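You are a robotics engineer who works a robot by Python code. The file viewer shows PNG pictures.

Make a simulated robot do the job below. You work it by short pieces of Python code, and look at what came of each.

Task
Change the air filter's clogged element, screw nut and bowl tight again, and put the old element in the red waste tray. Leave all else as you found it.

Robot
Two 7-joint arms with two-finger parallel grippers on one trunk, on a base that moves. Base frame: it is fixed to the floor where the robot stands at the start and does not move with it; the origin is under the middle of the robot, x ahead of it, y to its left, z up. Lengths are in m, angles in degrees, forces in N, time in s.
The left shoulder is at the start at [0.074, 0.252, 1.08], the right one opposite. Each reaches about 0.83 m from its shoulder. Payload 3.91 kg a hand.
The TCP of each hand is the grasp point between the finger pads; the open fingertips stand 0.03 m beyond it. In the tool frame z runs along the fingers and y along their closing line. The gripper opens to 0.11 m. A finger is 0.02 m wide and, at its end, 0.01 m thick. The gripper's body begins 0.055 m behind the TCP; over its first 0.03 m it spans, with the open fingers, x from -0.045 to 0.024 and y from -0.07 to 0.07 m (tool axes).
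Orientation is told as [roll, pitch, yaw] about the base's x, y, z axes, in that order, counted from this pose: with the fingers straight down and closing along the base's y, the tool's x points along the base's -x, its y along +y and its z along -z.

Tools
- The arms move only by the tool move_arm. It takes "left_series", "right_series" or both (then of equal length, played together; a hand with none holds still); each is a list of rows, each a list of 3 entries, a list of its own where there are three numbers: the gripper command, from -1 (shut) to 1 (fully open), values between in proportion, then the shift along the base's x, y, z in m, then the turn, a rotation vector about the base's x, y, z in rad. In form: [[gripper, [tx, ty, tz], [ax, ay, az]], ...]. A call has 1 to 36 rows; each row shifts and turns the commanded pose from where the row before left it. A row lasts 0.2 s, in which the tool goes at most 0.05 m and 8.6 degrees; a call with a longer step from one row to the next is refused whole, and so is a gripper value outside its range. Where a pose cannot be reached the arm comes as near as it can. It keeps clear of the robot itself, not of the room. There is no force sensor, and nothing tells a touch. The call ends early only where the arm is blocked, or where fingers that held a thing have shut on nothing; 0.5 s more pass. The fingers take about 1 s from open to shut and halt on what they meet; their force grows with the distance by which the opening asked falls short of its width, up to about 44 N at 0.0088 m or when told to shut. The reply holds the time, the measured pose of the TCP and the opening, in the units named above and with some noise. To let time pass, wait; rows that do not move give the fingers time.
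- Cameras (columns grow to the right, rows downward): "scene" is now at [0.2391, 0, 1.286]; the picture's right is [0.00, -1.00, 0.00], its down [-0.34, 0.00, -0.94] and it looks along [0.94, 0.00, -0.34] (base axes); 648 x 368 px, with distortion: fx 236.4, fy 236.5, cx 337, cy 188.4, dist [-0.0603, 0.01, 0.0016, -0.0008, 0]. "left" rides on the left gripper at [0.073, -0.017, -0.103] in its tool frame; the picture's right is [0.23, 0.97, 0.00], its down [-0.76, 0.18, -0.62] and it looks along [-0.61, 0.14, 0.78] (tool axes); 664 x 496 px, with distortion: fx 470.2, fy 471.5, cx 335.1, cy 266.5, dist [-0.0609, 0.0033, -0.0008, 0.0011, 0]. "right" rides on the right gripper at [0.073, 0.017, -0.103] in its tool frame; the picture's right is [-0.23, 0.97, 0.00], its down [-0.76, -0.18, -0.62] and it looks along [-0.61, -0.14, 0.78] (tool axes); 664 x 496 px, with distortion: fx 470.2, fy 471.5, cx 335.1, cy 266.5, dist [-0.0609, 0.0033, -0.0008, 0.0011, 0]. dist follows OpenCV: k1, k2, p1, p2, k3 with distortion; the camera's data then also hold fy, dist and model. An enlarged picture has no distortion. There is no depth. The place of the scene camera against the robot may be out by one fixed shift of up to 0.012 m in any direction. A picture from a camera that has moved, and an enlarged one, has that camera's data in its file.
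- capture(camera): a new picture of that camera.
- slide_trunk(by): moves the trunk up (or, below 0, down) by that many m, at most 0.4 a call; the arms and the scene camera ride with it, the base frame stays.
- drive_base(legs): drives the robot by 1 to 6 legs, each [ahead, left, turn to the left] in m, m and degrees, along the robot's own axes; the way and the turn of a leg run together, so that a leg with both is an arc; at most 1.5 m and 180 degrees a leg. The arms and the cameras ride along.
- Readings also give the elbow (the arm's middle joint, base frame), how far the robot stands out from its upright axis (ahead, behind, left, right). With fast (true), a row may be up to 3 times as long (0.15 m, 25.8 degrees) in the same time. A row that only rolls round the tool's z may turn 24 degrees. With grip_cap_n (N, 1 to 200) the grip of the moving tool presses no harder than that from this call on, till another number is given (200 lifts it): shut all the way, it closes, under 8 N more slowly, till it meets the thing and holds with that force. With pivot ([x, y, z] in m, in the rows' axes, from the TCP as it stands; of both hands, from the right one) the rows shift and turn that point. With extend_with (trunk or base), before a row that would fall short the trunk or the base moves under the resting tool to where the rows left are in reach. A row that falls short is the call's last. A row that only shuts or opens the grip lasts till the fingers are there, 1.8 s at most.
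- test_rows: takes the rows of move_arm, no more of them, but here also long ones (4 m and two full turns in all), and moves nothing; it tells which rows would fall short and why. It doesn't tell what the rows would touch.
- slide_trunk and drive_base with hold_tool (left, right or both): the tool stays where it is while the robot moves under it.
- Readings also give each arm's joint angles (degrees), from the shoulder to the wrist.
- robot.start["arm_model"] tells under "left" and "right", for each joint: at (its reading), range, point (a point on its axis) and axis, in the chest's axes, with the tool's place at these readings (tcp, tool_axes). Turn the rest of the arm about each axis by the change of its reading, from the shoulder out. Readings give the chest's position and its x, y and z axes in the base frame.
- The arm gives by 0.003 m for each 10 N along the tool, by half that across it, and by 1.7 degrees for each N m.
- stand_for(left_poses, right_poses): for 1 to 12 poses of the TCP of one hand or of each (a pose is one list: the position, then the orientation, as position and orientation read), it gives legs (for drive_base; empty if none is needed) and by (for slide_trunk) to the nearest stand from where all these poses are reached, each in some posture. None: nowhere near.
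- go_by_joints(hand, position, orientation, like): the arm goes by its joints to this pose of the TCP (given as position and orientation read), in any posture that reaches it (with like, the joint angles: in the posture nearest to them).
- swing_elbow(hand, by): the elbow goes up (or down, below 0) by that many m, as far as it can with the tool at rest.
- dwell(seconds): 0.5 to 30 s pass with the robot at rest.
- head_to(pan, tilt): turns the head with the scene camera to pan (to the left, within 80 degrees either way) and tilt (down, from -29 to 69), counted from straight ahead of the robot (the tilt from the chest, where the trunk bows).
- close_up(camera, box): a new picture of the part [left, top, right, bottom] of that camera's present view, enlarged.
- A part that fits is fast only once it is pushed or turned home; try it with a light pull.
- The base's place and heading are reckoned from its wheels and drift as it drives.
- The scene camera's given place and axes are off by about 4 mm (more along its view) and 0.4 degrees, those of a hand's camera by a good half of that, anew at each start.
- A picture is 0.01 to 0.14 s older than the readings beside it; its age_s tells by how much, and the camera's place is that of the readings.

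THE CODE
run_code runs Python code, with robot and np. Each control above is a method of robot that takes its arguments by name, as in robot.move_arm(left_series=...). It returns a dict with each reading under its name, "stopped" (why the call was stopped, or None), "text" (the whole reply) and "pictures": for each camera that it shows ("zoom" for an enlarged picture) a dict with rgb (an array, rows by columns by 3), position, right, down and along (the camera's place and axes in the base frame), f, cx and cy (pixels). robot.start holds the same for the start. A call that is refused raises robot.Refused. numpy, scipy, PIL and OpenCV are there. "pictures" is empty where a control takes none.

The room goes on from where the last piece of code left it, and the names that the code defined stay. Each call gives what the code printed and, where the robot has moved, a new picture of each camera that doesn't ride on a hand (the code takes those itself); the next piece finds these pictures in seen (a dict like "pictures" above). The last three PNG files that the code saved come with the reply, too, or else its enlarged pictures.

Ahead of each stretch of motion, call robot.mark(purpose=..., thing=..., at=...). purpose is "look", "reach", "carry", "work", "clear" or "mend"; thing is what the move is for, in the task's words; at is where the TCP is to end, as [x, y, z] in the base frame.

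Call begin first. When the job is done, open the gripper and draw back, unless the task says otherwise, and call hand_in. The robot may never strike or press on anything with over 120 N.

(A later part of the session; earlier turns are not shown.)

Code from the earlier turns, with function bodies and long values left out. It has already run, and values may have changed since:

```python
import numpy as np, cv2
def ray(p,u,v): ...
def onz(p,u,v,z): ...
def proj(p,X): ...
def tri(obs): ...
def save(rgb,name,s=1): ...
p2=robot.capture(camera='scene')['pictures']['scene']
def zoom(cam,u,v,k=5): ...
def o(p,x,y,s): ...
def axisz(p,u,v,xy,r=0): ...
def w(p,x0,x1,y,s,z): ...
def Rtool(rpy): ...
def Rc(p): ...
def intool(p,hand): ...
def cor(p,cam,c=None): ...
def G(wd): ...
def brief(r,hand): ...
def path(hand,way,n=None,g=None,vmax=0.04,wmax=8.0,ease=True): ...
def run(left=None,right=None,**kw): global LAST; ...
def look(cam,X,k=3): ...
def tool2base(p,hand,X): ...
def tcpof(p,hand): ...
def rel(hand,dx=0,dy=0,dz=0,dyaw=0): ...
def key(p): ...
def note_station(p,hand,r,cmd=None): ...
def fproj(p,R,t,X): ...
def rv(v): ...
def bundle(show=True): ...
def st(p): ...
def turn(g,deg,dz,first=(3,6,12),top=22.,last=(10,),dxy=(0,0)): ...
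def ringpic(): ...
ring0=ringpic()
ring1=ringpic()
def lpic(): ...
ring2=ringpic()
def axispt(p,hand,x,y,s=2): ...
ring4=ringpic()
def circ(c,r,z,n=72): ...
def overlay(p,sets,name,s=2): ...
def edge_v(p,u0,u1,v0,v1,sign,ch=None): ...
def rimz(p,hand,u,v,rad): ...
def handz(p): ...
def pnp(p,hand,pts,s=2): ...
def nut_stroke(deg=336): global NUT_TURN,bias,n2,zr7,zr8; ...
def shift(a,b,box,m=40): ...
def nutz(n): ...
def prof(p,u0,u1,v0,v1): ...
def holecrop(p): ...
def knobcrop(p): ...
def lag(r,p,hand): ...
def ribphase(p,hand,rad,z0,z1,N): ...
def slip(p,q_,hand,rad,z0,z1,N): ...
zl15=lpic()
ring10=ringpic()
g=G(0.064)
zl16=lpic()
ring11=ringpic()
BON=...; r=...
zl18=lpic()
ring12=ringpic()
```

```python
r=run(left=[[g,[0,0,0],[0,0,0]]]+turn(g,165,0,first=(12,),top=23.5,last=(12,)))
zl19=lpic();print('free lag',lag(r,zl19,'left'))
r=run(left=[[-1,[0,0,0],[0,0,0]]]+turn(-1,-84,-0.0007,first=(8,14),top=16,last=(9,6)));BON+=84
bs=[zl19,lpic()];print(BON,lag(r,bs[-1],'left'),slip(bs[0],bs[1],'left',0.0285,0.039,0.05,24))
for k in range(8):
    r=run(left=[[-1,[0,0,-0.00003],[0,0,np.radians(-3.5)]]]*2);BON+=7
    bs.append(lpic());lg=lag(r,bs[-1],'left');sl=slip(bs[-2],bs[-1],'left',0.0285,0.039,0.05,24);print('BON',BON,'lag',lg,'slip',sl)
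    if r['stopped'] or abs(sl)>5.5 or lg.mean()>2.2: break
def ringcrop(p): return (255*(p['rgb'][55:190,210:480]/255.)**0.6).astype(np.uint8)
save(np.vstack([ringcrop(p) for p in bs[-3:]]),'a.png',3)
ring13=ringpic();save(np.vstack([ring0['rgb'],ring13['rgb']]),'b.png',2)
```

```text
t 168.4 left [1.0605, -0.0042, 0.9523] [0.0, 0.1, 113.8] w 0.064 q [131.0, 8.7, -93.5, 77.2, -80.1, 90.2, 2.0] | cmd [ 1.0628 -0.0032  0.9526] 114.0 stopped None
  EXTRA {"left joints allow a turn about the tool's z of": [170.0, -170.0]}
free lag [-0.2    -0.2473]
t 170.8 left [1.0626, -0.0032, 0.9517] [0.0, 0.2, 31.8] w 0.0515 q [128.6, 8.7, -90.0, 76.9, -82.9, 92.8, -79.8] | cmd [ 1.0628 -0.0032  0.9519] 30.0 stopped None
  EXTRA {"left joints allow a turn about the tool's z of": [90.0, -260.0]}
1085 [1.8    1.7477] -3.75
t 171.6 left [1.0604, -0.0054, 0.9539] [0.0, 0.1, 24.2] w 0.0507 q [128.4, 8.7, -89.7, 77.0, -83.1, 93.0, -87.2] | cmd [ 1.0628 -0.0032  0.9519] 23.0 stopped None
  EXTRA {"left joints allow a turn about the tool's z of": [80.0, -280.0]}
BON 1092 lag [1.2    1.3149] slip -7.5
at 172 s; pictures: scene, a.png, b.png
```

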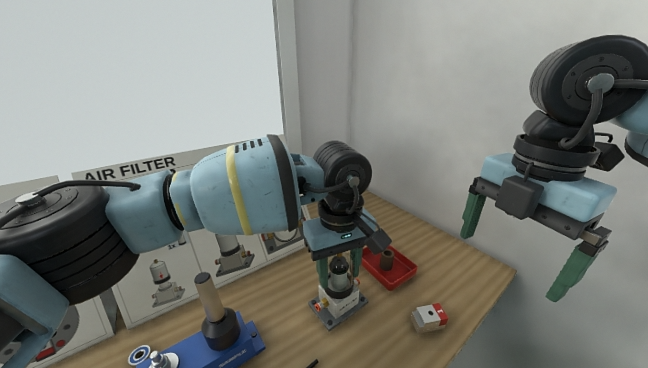

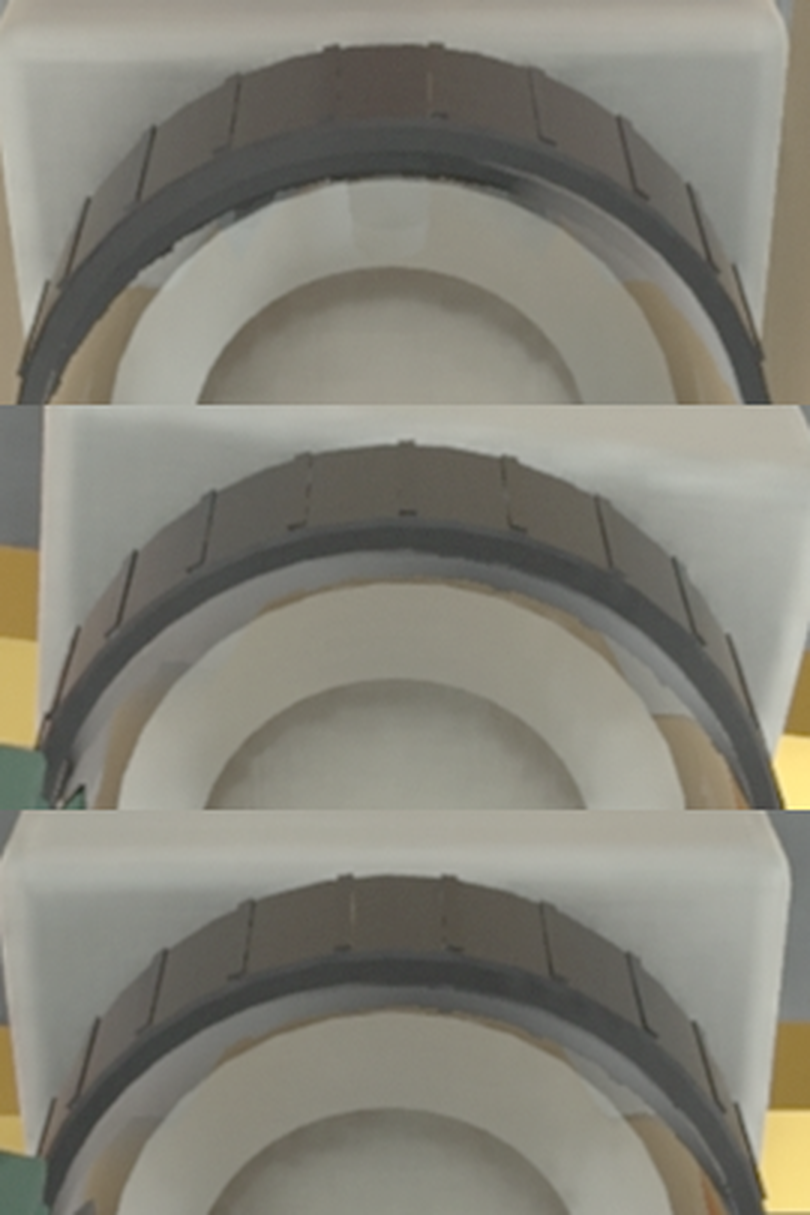

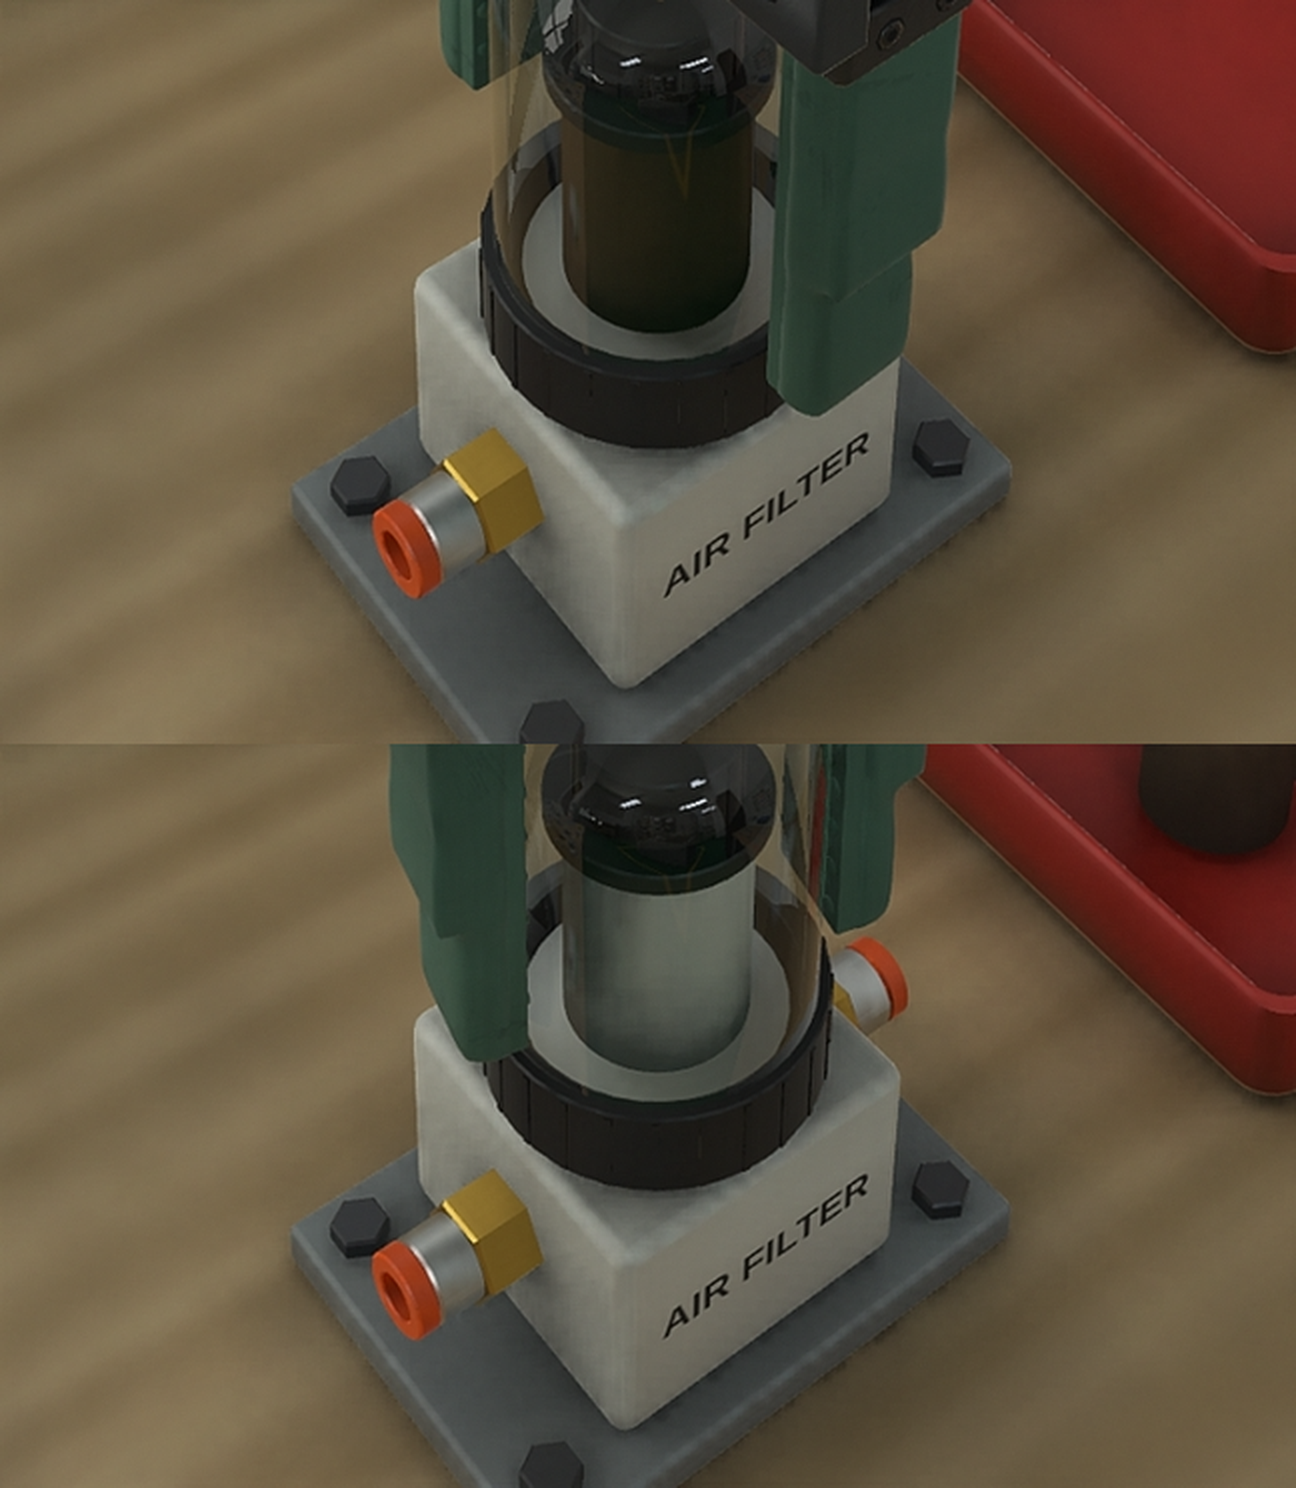

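```python
def ringh(p):
    b=shift(ring0,p,(250,245,450,350),12);return edge_v(p,322,336,205,235,1)-b[1]
print([round(ringh(p),2) for p in (ring0,ring1,ring2,ring12,ring13)])
for k in range(3):
    r=run(left=[[-1,[0,0,0],[0,0,np.radians(-3)]]]*2);BON+=6
    bs.append(lpic());lg=lag(r,bs[-1],'left');sl=slip(bs[-2],bs[-1],'left',0.0285,0.039,0.05,24);print('BON',BON,'lag',lg,'slip',sl)
    if r['stopped'] or abs(sl)>4.5 or lg.mean()>2.6: break
save(np.vstack([ringcrop(p) for p in bs[-3:]]),'a.png',3)
ring14=ringpic();print(ringh(ring14));save(np.vstack([ring13['rgb'],ring14['rgb']]),'b.png',2)
```

```text
[np.float64(224.07), np.float64(222.22), np.float64(219.23), np.float64(223.39), np.float64(224.4)]
t 172.4 left [1.0618, -0.0038, 0.9527] [-0.1, 0.0, 18.6] w 0.0505 q [128.2, 8.7, -89.4, 76.8, -83.4, 93.2, -92.9] | cmd [ 1.0628 -0.0032  0.9519] 17.0 stopped None
  EXTRA {"left joints allow a turn about the tool's z of": [70.0, -270.0]}
BON 1098 lag [1.6    1.6912] slip -5.25
224.12717324605183
at 172 s; pictures: scene, a.png, b.png
```

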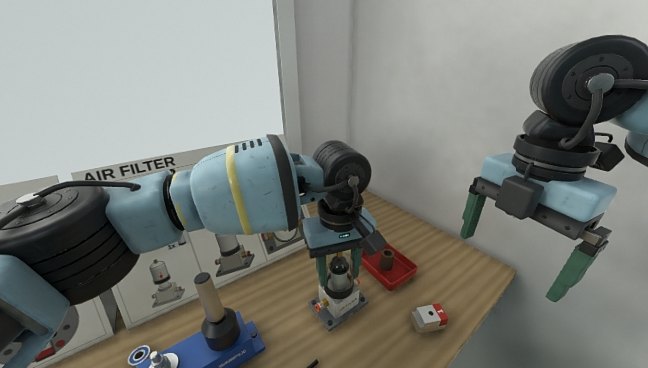

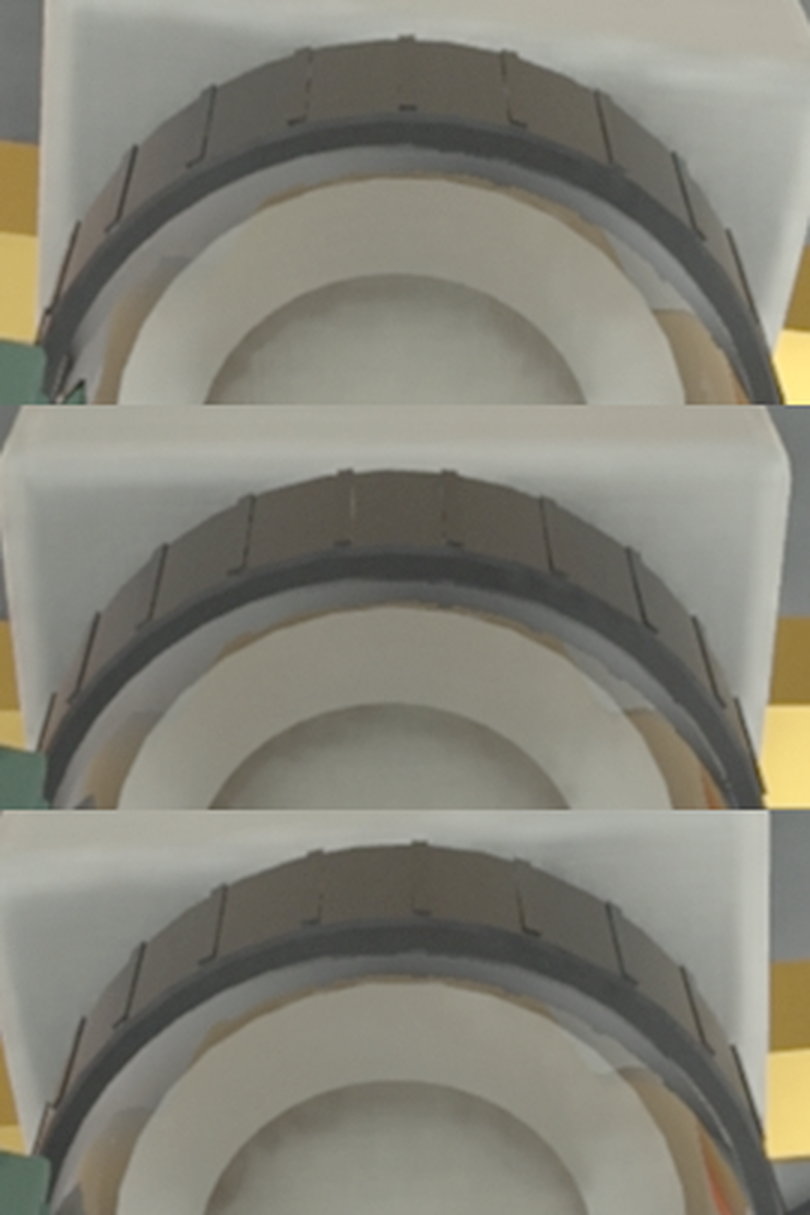

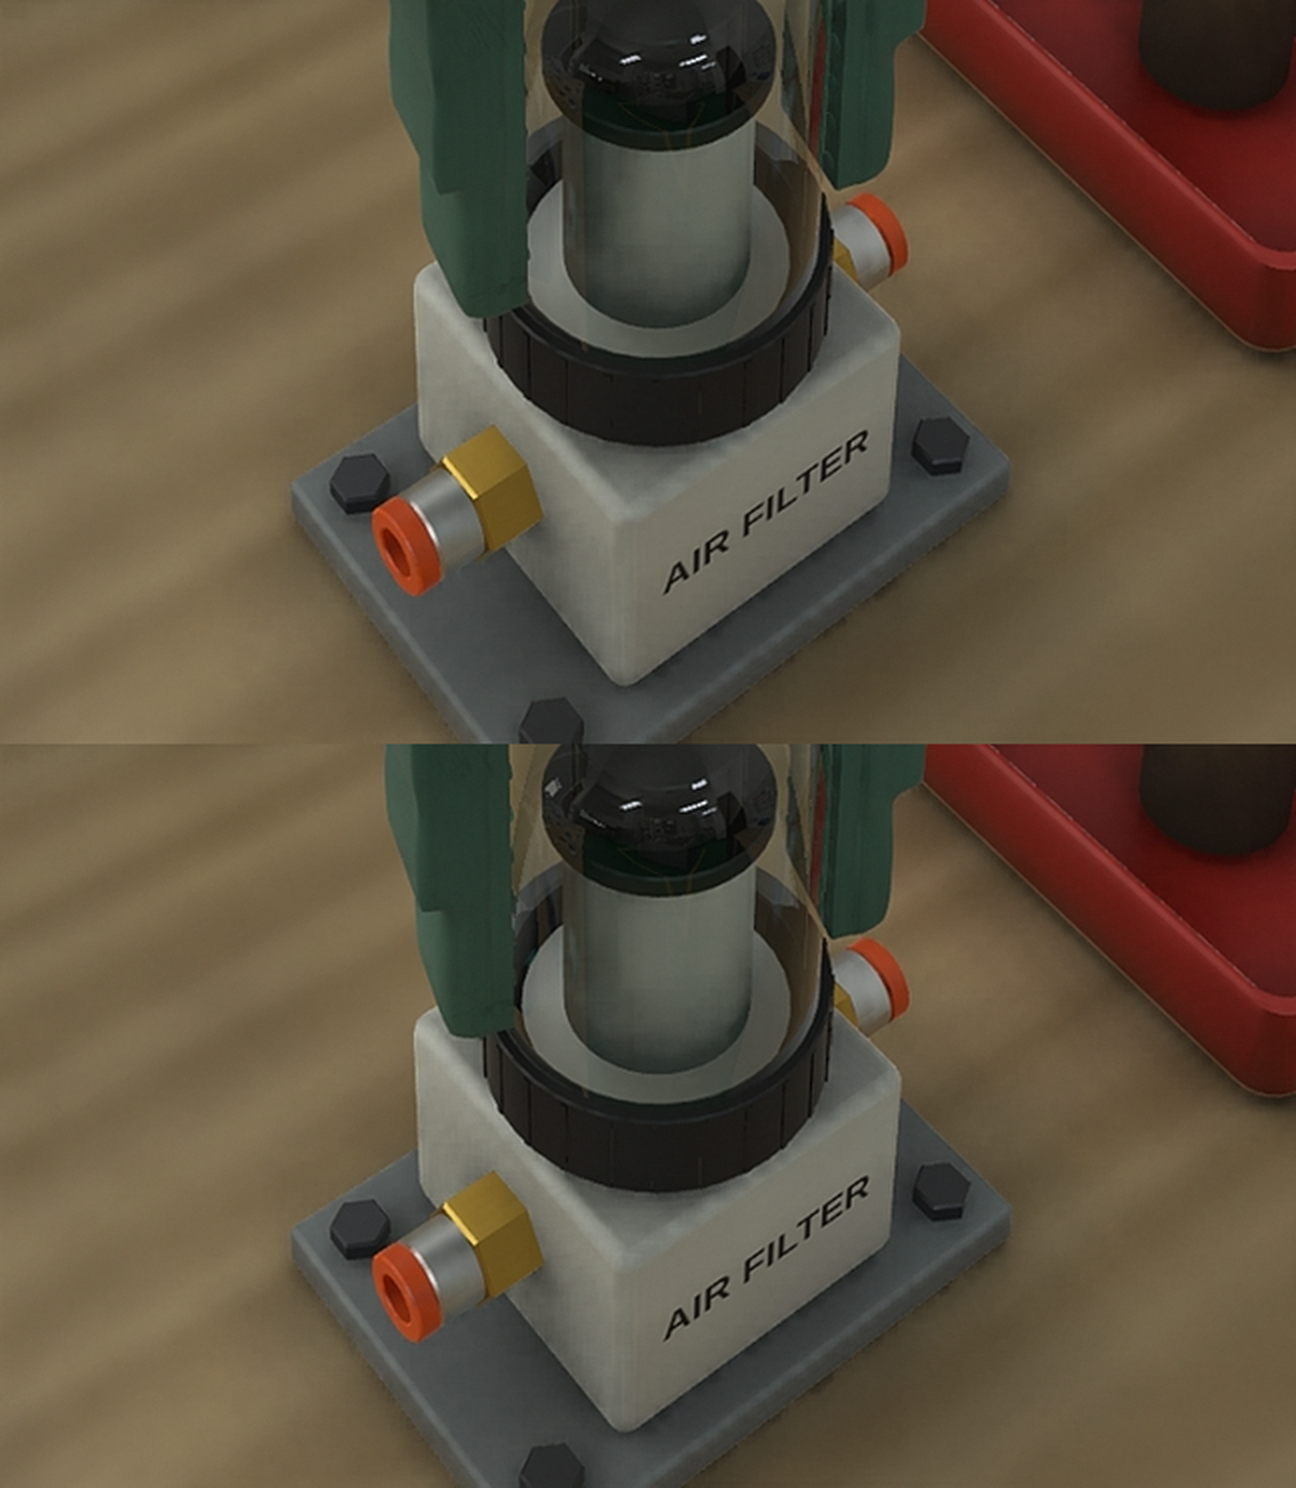

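```python
robot.mark(purpose='clear',thing='bowl',at=[0.98,0.15,1.14])
r=run(left=[[G(0.08),[0,0,0],[0,0,0]]])
L=path('left',[rel('left',dz=0.04),rel('left',dz=0.095),([1.03,0.055,1.11],10),([0.98,0.15,1.14],0)],vmax=0.035,g=1.0)
t=robot.test_rows(left_series=L);print(t['text'])
if t['text']=='every row is in reach': r=run(left=L)
pf,zf=look('scene',[1.09,-0.07,0.91],3.5)
ring15=ringpic();print(ringh(ring0),ringh(ring15))
save(zf['rgb'],'a.png',2.5);save(np.vstack([p2['rgb'][170:],pf['rgb'][170:]]),'b.png',2.5)
```

```text
t 172.9 left [1.0614, -0.003, 0.9535] [-0.1, 0.2, 16.8] w 0.0796 q [128.2, 8.7, -89.3, 77.0, -83.4, 93.3, -94.6] | cmd [ 1.0628 -0.0032  0.9519] 17.0 stopped None
  EXTRA {"left joints allow a turn about the tool's z of": [70.0, -270.0]}
every row is in reach
t 175.4 left [0.9767, 0.151, 1.1409] [-0.3, -0.2, -0.1] w 0.1096 q [149.7, 33.6, -84.0, 96.4, -62.9, 107.7, -111.6] | cmd [0.98 0.15 1.14] 0.0 stopped None
  EXTRA {"left joints allow a turn about the tool's z of": [60.0, -290.0]}
224.06537937896692 224.22431078932695
at 175 s; pictures: scene, a.png, b.png
```

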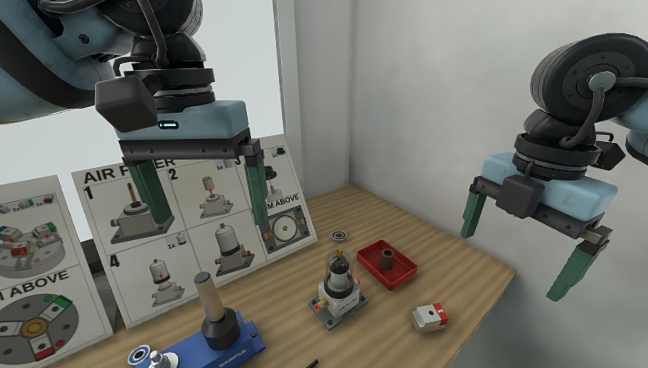

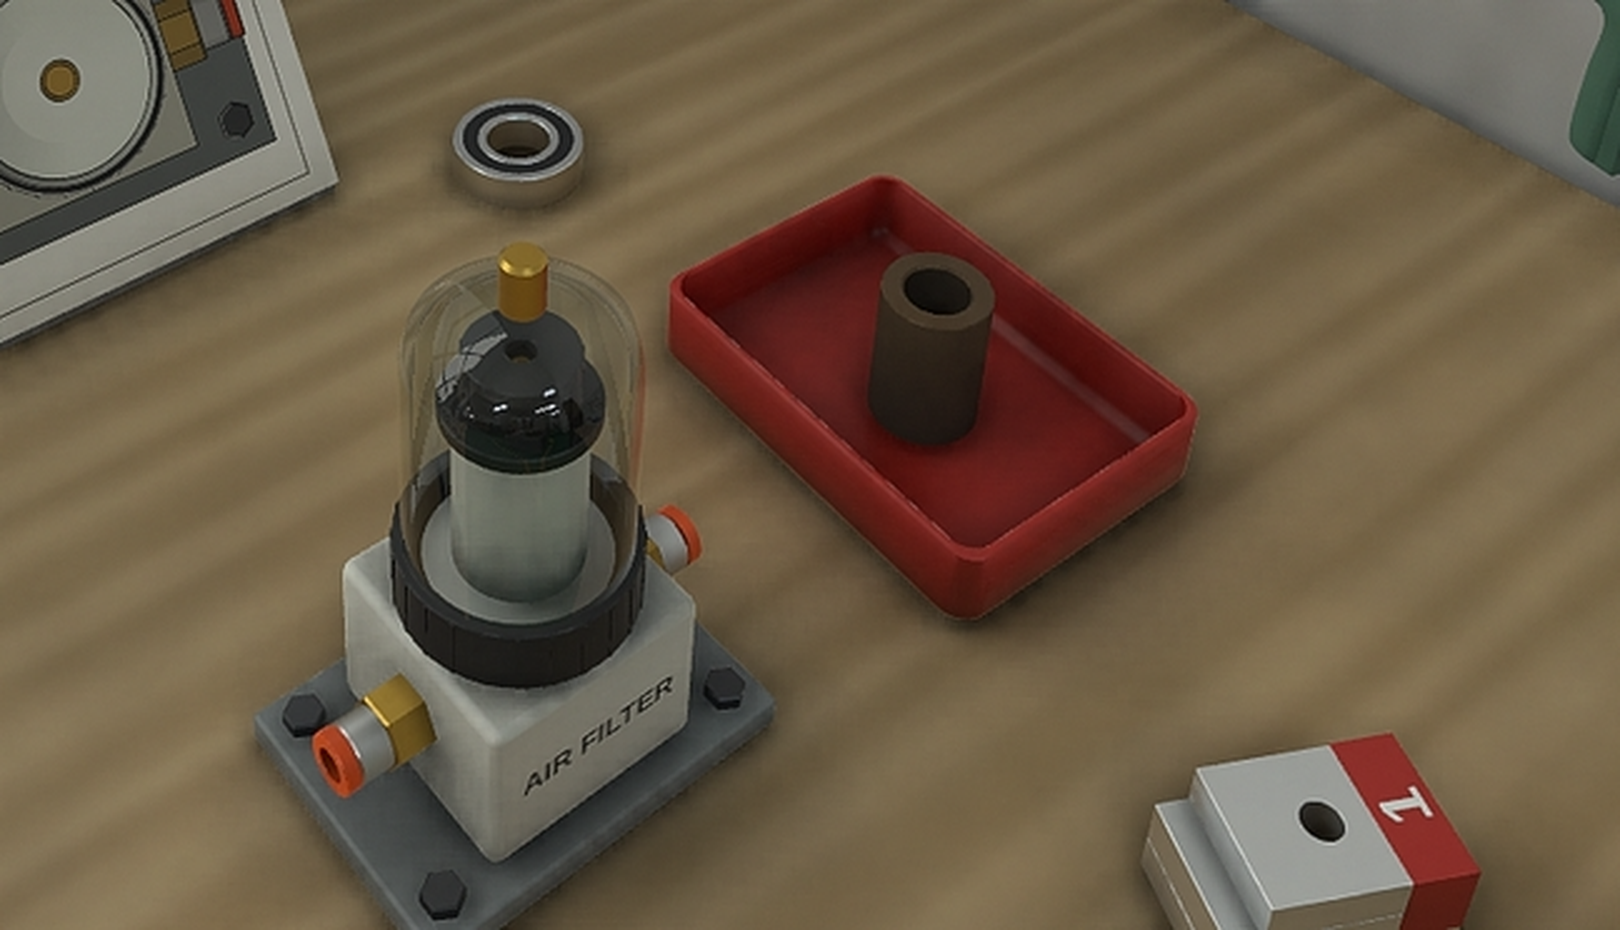

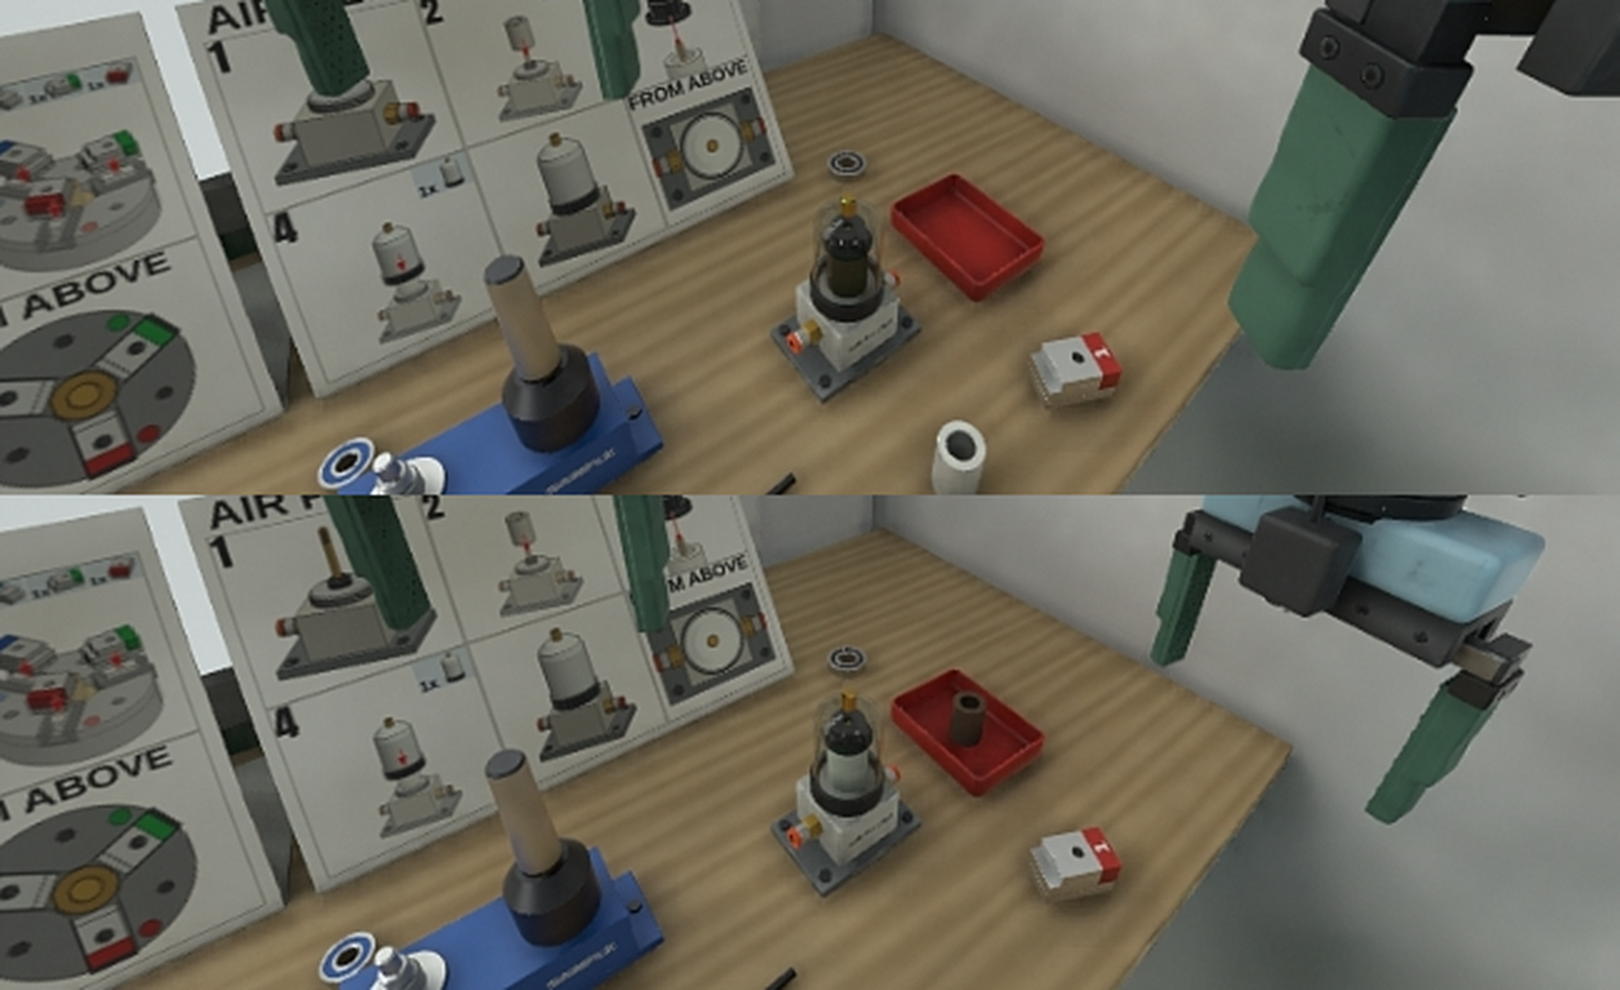

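Request:
hand_in()

```text
Handed in.
```

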